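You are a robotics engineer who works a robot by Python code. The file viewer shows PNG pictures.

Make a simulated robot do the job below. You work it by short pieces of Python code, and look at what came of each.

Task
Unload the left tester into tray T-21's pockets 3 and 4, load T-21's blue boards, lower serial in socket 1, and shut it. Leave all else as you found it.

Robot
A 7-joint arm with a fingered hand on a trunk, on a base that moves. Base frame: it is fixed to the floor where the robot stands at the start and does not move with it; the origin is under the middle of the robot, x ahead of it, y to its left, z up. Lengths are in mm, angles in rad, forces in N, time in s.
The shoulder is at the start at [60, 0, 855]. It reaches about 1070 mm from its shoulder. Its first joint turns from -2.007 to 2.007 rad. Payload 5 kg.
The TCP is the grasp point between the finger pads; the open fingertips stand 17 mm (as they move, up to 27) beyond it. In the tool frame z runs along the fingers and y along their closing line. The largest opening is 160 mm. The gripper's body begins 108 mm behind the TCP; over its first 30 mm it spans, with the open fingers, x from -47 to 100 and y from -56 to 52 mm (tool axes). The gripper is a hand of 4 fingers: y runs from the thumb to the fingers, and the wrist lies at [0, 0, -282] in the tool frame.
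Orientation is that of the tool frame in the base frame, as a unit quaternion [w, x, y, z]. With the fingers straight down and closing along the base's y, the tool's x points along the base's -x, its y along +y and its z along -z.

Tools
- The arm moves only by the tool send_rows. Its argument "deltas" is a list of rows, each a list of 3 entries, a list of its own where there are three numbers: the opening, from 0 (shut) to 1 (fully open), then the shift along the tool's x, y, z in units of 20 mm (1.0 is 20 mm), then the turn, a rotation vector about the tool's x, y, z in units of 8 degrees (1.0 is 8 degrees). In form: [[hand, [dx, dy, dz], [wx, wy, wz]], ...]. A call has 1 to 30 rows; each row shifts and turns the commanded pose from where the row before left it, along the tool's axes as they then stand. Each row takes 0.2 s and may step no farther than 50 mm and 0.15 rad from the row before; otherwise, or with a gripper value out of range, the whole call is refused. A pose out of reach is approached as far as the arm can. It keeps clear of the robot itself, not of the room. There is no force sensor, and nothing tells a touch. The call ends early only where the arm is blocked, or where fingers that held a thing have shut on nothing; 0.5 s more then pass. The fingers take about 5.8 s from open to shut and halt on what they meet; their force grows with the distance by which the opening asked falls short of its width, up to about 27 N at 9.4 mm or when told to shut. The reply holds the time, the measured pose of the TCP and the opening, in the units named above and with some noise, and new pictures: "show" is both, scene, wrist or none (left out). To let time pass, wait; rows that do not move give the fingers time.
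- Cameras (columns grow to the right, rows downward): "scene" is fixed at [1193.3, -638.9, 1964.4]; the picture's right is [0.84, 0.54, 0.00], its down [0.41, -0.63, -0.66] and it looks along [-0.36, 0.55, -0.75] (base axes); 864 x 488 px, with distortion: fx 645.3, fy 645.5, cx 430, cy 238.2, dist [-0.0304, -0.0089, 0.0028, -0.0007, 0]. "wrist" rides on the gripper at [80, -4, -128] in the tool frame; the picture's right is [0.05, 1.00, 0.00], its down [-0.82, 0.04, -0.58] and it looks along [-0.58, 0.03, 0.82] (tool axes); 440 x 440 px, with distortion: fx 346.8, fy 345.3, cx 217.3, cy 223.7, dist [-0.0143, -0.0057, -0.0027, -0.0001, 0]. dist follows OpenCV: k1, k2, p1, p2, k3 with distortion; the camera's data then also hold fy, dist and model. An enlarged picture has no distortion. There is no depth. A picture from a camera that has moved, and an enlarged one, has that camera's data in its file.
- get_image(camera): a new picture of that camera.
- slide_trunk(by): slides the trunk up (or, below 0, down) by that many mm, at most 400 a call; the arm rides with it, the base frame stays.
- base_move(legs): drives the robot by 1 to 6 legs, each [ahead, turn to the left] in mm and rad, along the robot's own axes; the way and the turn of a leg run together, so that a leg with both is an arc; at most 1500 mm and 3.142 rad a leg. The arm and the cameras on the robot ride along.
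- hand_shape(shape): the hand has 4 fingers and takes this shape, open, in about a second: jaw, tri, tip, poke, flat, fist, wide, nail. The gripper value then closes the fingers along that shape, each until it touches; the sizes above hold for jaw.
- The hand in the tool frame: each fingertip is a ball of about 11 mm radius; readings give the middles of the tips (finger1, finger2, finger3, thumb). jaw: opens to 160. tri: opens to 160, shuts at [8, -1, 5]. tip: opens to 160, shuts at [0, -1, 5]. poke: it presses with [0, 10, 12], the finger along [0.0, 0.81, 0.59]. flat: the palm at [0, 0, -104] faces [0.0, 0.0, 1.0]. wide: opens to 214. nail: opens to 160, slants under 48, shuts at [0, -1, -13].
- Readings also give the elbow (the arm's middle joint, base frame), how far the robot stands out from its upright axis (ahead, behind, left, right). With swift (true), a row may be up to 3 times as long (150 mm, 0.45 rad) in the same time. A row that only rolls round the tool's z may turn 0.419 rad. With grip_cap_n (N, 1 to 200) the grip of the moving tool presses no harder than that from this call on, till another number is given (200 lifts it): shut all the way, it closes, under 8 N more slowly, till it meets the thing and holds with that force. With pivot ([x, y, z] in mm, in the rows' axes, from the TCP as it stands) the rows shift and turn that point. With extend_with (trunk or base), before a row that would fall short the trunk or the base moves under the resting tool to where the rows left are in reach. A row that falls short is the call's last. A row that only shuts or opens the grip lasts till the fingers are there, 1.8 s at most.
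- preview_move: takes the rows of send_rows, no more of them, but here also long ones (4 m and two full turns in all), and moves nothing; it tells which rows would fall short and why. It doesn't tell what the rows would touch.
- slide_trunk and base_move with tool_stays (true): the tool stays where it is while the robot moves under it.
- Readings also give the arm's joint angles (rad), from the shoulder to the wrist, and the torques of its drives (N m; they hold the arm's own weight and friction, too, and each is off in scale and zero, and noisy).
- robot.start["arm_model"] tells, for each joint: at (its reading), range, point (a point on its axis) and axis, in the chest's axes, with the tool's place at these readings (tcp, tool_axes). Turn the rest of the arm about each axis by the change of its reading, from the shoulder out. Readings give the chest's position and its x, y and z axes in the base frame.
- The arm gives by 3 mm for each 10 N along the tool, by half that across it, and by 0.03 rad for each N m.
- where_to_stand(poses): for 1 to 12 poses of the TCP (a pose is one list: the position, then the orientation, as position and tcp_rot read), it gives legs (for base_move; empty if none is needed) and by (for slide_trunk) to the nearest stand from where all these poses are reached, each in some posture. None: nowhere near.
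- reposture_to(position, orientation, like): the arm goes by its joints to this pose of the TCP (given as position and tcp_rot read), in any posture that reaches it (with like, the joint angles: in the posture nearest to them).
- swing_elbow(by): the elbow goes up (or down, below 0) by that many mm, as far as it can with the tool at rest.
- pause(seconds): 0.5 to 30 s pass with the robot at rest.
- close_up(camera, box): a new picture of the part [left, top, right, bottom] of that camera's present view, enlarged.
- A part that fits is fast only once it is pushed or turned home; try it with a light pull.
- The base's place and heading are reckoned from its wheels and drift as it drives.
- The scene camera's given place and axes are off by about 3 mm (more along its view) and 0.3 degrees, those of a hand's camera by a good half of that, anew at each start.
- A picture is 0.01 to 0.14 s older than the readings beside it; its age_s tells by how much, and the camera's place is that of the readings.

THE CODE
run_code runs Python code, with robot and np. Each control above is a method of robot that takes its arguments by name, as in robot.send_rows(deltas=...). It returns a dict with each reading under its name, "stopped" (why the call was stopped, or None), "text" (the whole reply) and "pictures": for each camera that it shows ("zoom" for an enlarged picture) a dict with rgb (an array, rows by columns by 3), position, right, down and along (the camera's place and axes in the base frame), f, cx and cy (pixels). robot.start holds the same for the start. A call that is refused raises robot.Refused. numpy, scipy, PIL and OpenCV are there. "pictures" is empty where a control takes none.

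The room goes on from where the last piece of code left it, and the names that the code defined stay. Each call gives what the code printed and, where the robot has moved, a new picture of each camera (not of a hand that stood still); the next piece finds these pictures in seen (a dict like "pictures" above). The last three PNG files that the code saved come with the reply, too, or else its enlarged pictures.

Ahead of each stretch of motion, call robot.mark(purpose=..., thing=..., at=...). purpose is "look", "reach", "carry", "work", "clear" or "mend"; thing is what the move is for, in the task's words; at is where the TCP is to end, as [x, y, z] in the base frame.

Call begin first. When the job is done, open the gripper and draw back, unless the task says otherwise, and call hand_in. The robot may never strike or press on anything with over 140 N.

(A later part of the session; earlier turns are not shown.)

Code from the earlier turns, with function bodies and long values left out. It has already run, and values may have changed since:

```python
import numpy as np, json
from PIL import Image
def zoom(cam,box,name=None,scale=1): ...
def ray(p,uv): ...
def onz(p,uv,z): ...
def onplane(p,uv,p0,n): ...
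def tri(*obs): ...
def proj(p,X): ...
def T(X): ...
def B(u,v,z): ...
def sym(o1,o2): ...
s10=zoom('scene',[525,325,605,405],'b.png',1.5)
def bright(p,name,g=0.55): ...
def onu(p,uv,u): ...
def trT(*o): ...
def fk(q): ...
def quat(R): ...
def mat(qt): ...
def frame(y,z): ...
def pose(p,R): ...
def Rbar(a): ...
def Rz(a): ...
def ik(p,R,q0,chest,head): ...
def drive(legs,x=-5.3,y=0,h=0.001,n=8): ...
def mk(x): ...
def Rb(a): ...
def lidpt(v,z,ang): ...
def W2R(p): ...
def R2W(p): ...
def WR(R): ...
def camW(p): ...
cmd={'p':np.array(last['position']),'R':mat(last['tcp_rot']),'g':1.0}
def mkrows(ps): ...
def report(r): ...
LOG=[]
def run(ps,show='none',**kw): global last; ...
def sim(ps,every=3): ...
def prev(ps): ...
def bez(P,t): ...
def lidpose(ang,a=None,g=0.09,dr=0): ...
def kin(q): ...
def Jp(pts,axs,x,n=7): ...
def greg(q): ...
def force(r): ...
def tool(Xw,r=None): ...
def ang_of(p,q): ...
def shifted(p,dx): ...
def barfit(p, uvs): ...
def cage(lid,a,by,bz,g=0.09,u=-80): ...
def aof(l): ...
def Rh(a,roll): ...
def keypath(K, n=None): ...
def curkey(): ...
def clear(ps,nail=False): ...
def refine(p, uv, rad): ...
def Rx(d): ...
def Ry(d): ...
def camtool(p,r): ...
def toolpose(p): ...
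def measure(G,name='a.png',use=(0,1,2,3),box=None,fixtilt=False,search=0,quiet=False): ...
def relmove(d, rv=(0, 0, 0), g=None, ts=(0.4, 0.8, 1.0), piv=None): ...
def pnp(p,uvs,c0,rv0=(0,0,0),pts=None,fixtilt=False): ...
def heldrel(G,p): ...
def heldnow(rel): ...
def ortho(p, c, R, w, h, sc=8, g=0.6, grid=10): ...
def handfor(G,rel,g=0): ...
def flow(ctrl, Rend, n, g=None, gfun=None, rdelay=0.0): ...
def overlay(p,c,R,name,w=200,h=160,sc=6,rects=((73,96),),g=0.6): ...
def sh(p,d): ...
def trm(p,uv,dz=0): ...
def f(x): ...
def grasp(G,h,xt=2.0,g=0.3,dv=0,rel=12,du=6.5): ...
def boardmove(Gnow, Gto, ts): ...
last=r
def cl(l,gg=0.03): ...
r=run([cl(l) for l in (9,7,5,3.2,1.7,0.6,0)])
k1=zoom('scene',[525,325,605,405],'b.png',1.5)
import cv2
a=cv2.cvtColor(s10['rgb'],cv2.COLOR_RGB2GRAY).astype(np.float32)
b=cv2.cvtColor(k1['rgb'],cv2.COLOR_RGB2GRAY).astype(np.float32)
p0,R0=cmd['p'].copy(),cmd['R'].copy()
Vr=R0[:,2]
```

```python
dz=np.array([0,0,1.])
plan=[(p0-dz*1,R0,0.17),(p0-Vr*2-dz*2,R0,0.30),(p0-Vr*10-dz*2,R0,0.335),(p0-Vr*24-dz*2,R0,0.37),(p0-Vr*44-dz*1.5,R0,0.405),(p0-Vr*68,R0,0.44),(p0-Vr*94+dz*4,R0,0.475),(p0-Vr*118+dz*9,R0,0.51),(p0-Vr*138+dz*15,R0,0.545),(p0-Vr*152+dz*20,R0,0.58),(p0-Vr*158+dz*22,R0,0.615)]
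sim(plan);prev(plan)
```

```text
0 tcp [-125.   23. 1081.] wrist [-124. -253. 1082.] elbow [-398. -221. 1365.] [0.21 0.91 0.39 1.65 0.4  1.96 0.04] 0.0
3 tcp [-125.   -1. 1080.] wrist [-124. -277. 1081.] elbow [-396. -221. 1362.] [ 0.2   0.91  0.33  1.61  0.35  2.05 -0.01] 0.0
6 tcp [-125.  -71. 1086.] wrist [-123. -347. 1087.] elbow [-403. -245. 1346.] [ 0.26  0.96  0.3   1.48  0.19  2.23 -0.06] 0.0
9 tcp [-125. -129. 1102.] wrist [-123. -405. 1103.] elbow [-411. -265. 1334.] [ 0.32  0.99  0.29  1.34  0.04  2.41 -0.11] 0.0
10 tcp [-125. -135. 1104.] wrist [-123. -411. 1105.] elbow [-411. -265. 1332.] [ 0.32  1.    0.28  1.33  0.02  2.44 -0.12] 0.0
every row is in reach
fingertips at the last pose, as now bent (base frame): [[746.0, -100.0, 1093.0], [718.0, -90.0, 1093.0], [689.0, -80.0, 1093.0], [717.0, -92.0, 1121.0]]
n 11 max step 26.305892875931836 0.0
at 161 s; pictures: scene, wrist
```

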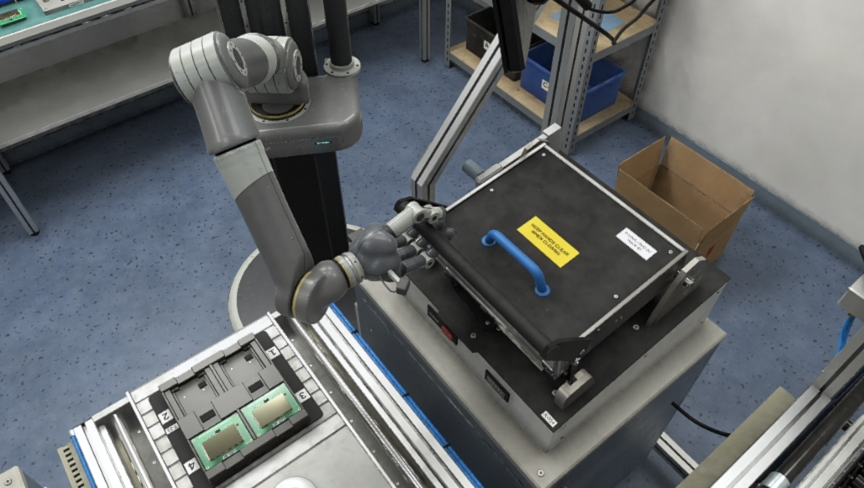

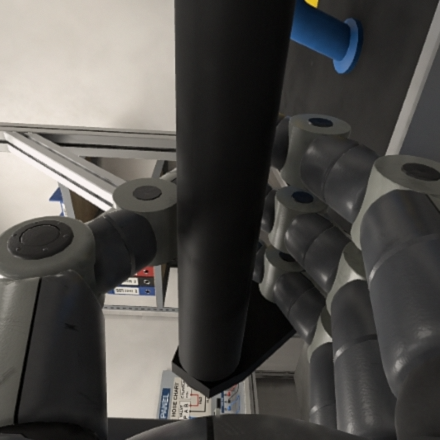

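```python
plan=[(p0,R0,0.33),(p0-Vr*7-dz*1.5,R0,0.365),(p0-Vr*20-dz*2,R0,0.40),(p0-Vr*40-dz*1.5,R0,0.435),(p0-Vr*64,R0,0.47),(p0-Vr*90+dz*4,R0,0.505),(p0-Vr*114+dz*9,R0,0.54),(p0-Vr*134+dz*14,R0,0.575),(p0-Vr*147+dz*18,R0,0.61),(p0-Vr*153+dz*20,R0,0.645)]
print(mkrows(plan)[:2])
robot.mark(purpose='clear',thing='left tester lid',at=[float(x) for x in plan[-1][0]])
r=run(plan);force(r)
k1=zoom('scene',[525,325,605,405],'b.png',1.5);bright(k1,'b.png')
k2=zoom('scene',[130,315,340,488],'c.png',1.5)
k3=zoom('scene',[400,280,580,440],'d.png',1.5);bright(k3,'d.png',0.7)
b=cv2.cvtColor(k1['rgb'],cv2.COLOR_RGB2GRAY).astype(np.float32)
for nm,(x,y) in dict(front=(478,389),plate=(800,243),pivot=(755,327),fixed=(552,615)).items():
    x=int(x/1.5);y=int(y/1.5);w=28
    print(nm,cv2.phaseCorrelate(a[y-w:y+w,x-w:x+w].copy(),b[y-w:y+w,x-w:x+w].copy(),cv2.createHanningWindow((2*w,2*w),cv2.CV_32F)))
```

```text
[[0.33, [0.0, 0.0, 0.0], [0.0, 0.0, 0.0]], [0.365, [2.4498165348506464e-15, 0.075, -0.34999999999999926], [0.0, 0.0, 0.0]]]
t 164.5 stopped None T [-125.2 -127.8 1103.5] err tool [-0.2 -2.   2.1] rot err [-0.006  0.    -0.001] w 99.6
  tips [[30.2, 62.9, 6.2], [0.2, 61.6, 5.8], [-29.6, 62.7, 6.7], [0.3, -63.8, 4.0]] 
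  q [0.419, 1.025, 0.459, 1.342, 0.031, 2.279, 0.037] tau [0.16, -23.87, 6.03, -8.79, 1.64, 1.35, 0.05] elbow [-429. -286. 1329.] chest 1154.3
  force by hand (u,v,z) [ 1.9 -0.4  1.2] tool [ 1.9 -1.2 -0.5]
front ((0.16444273796889064, 0.4432157219249504), 1.0104946692784627)
plate ((0.009934507595747988, 0.03775133789890717), 0.9408413574430677)
pivot ((-0.23032612335544655, 0.26854233397057214), 0.9587048614025115)
fixed ((0.057721737067574, -0.07210851827268527), 0.8886879036161635)
at 165 s; pictures: scene, wrist, b.png, c.png, d.png
```

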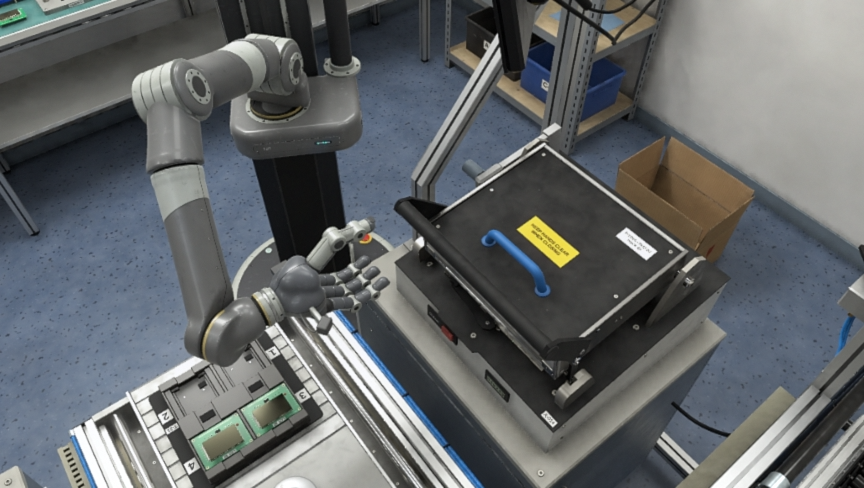

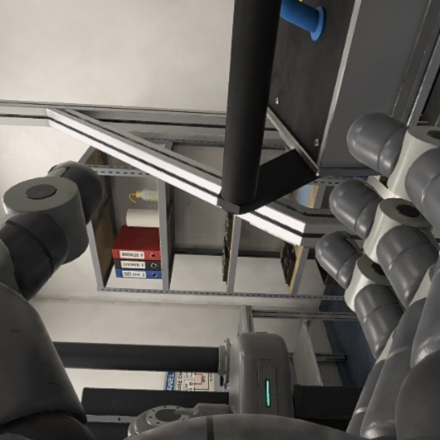

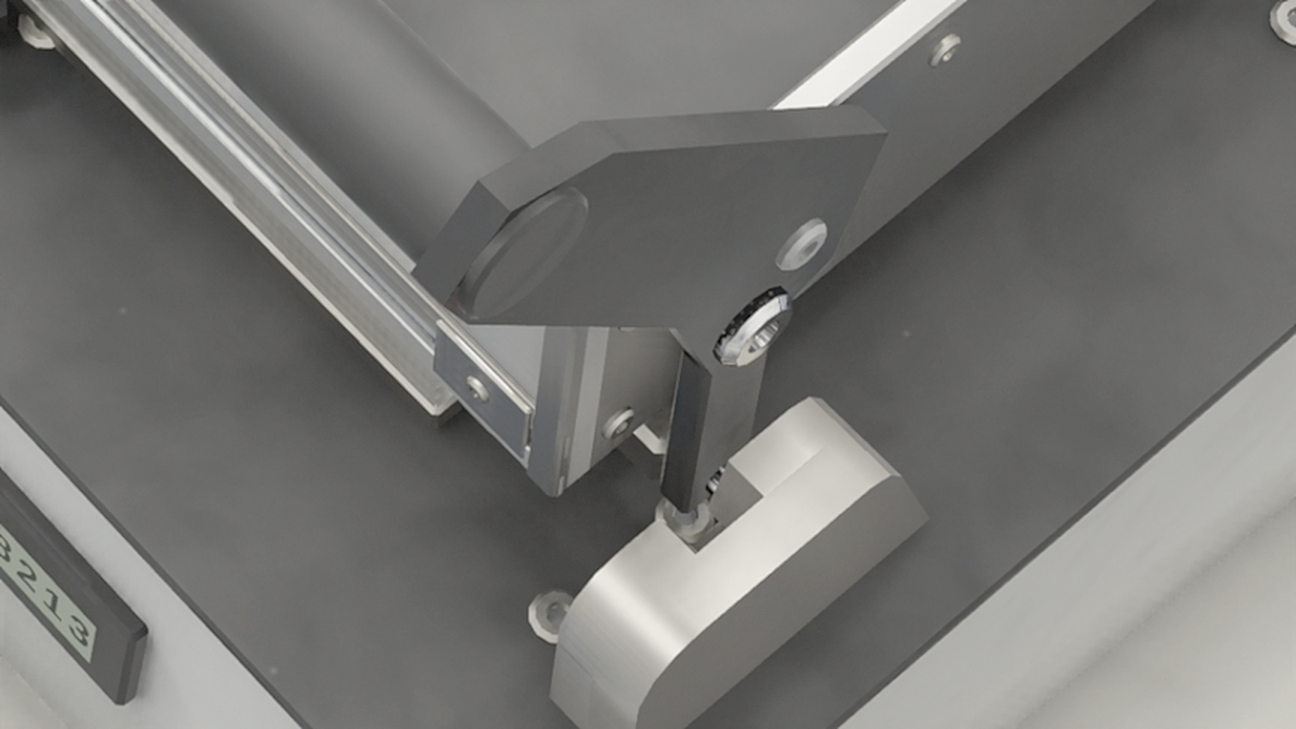

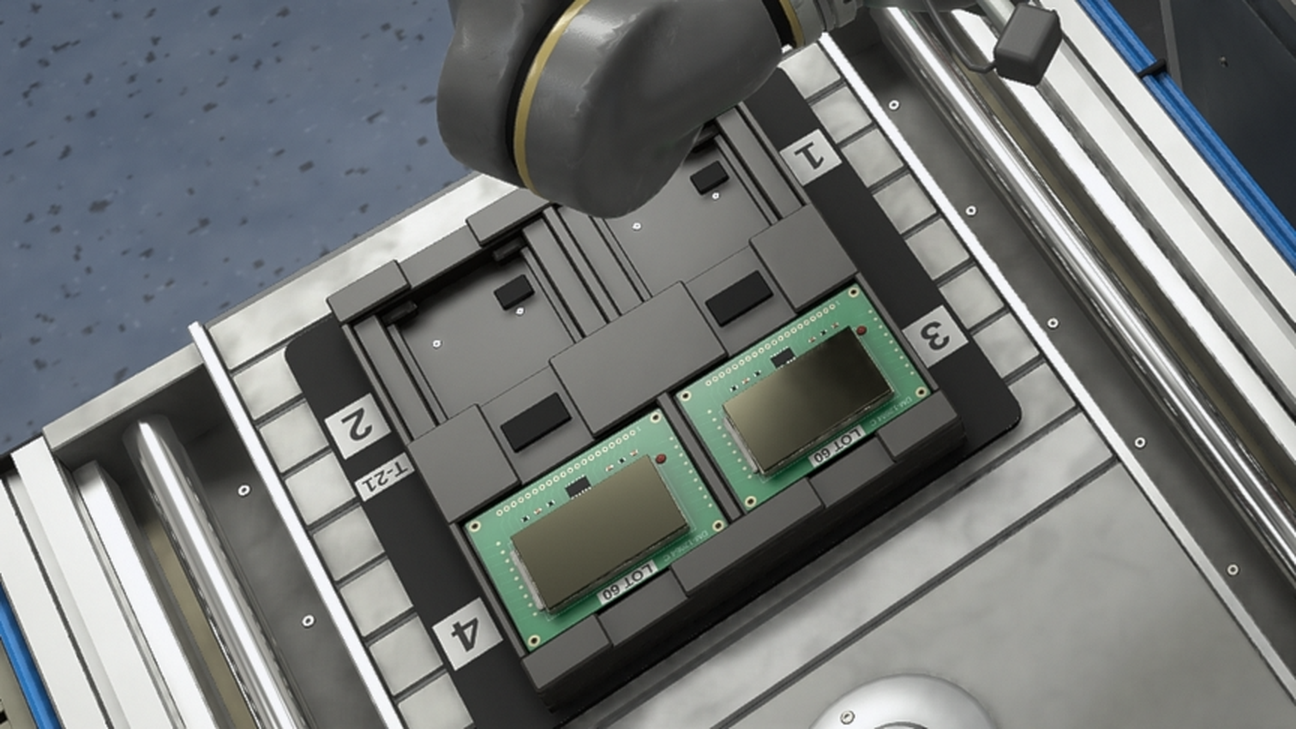

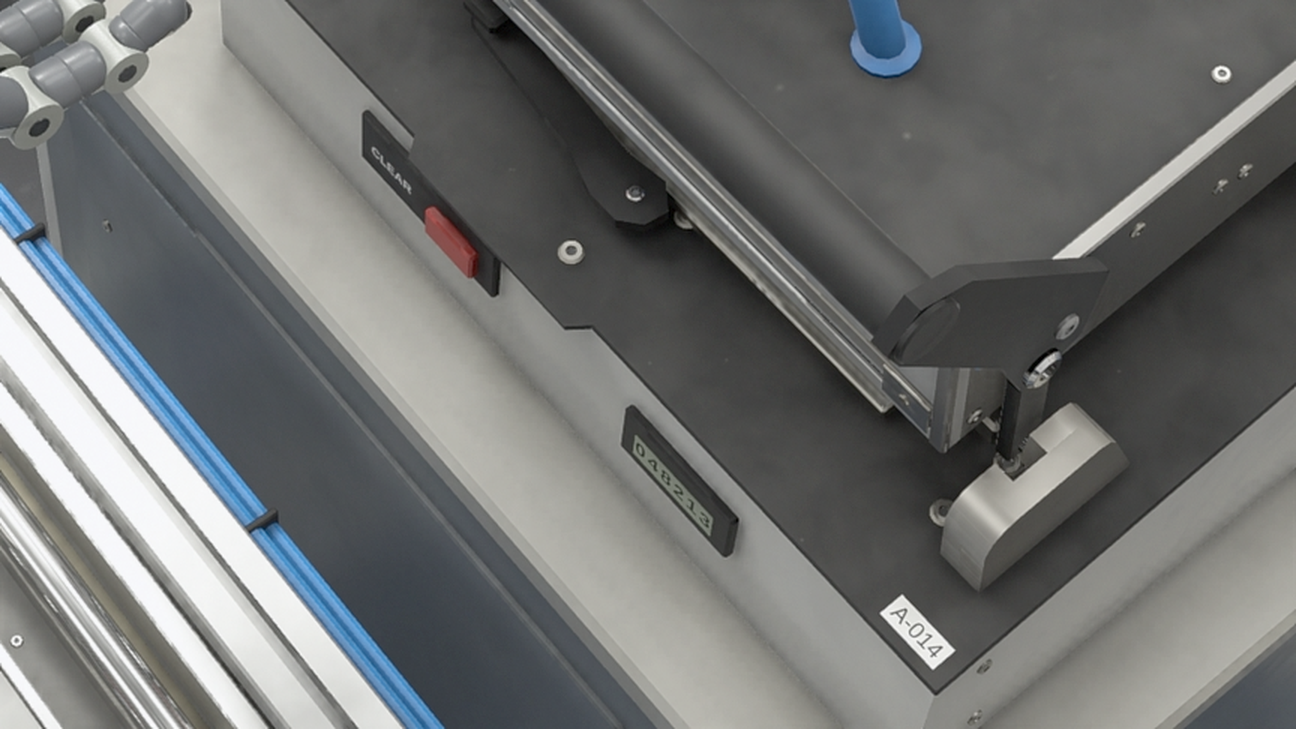

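```python
s0=robot.start['pictures']['scene']['rgb'];s1_=robot.get_image(camera='scene')['pictures']['scene']['rgb']
d=np.abs(cv2.GaussianBlur(s0,(0,0),1).astype(float)-cv2.GaussianBlur(s1_,(0,0),1).astype(float)).max(2)
Image.fromarray(np.vstack([s0,np.dstack([np.clip(d*4,0,255).astype(np.uint8)]*3)])).save('a.png')
```

```text
at 165 s; pictures: a.png
```

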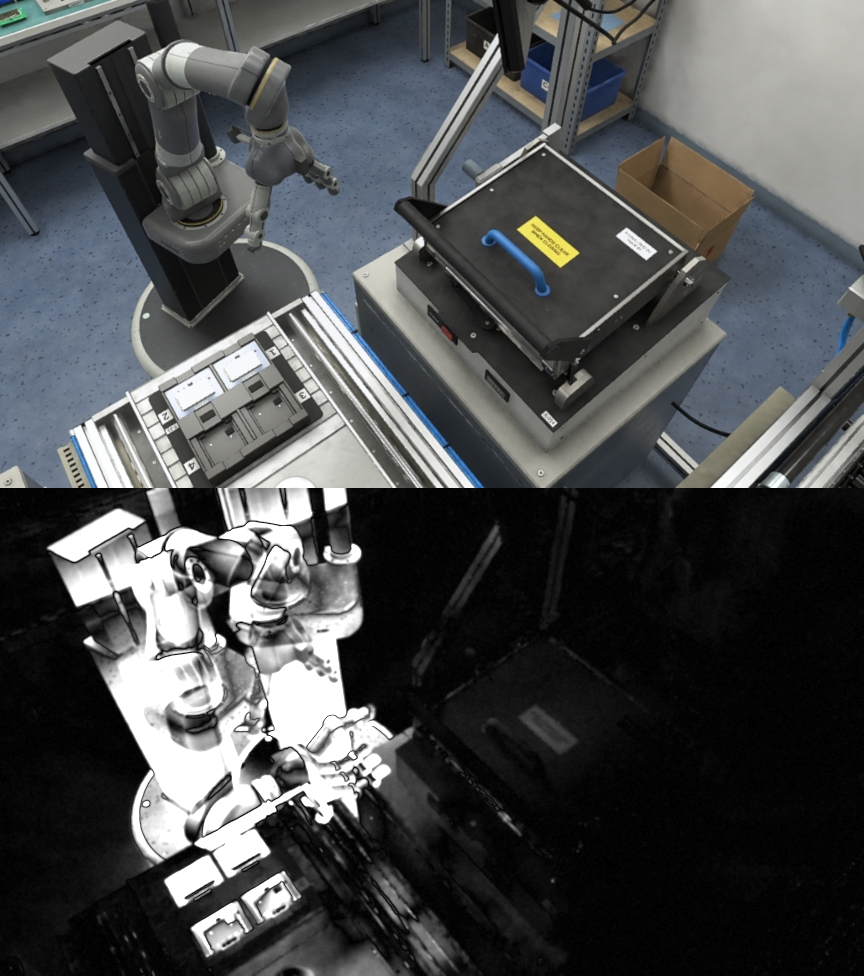

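Request:
hand_in()

```text
Handed in.
```

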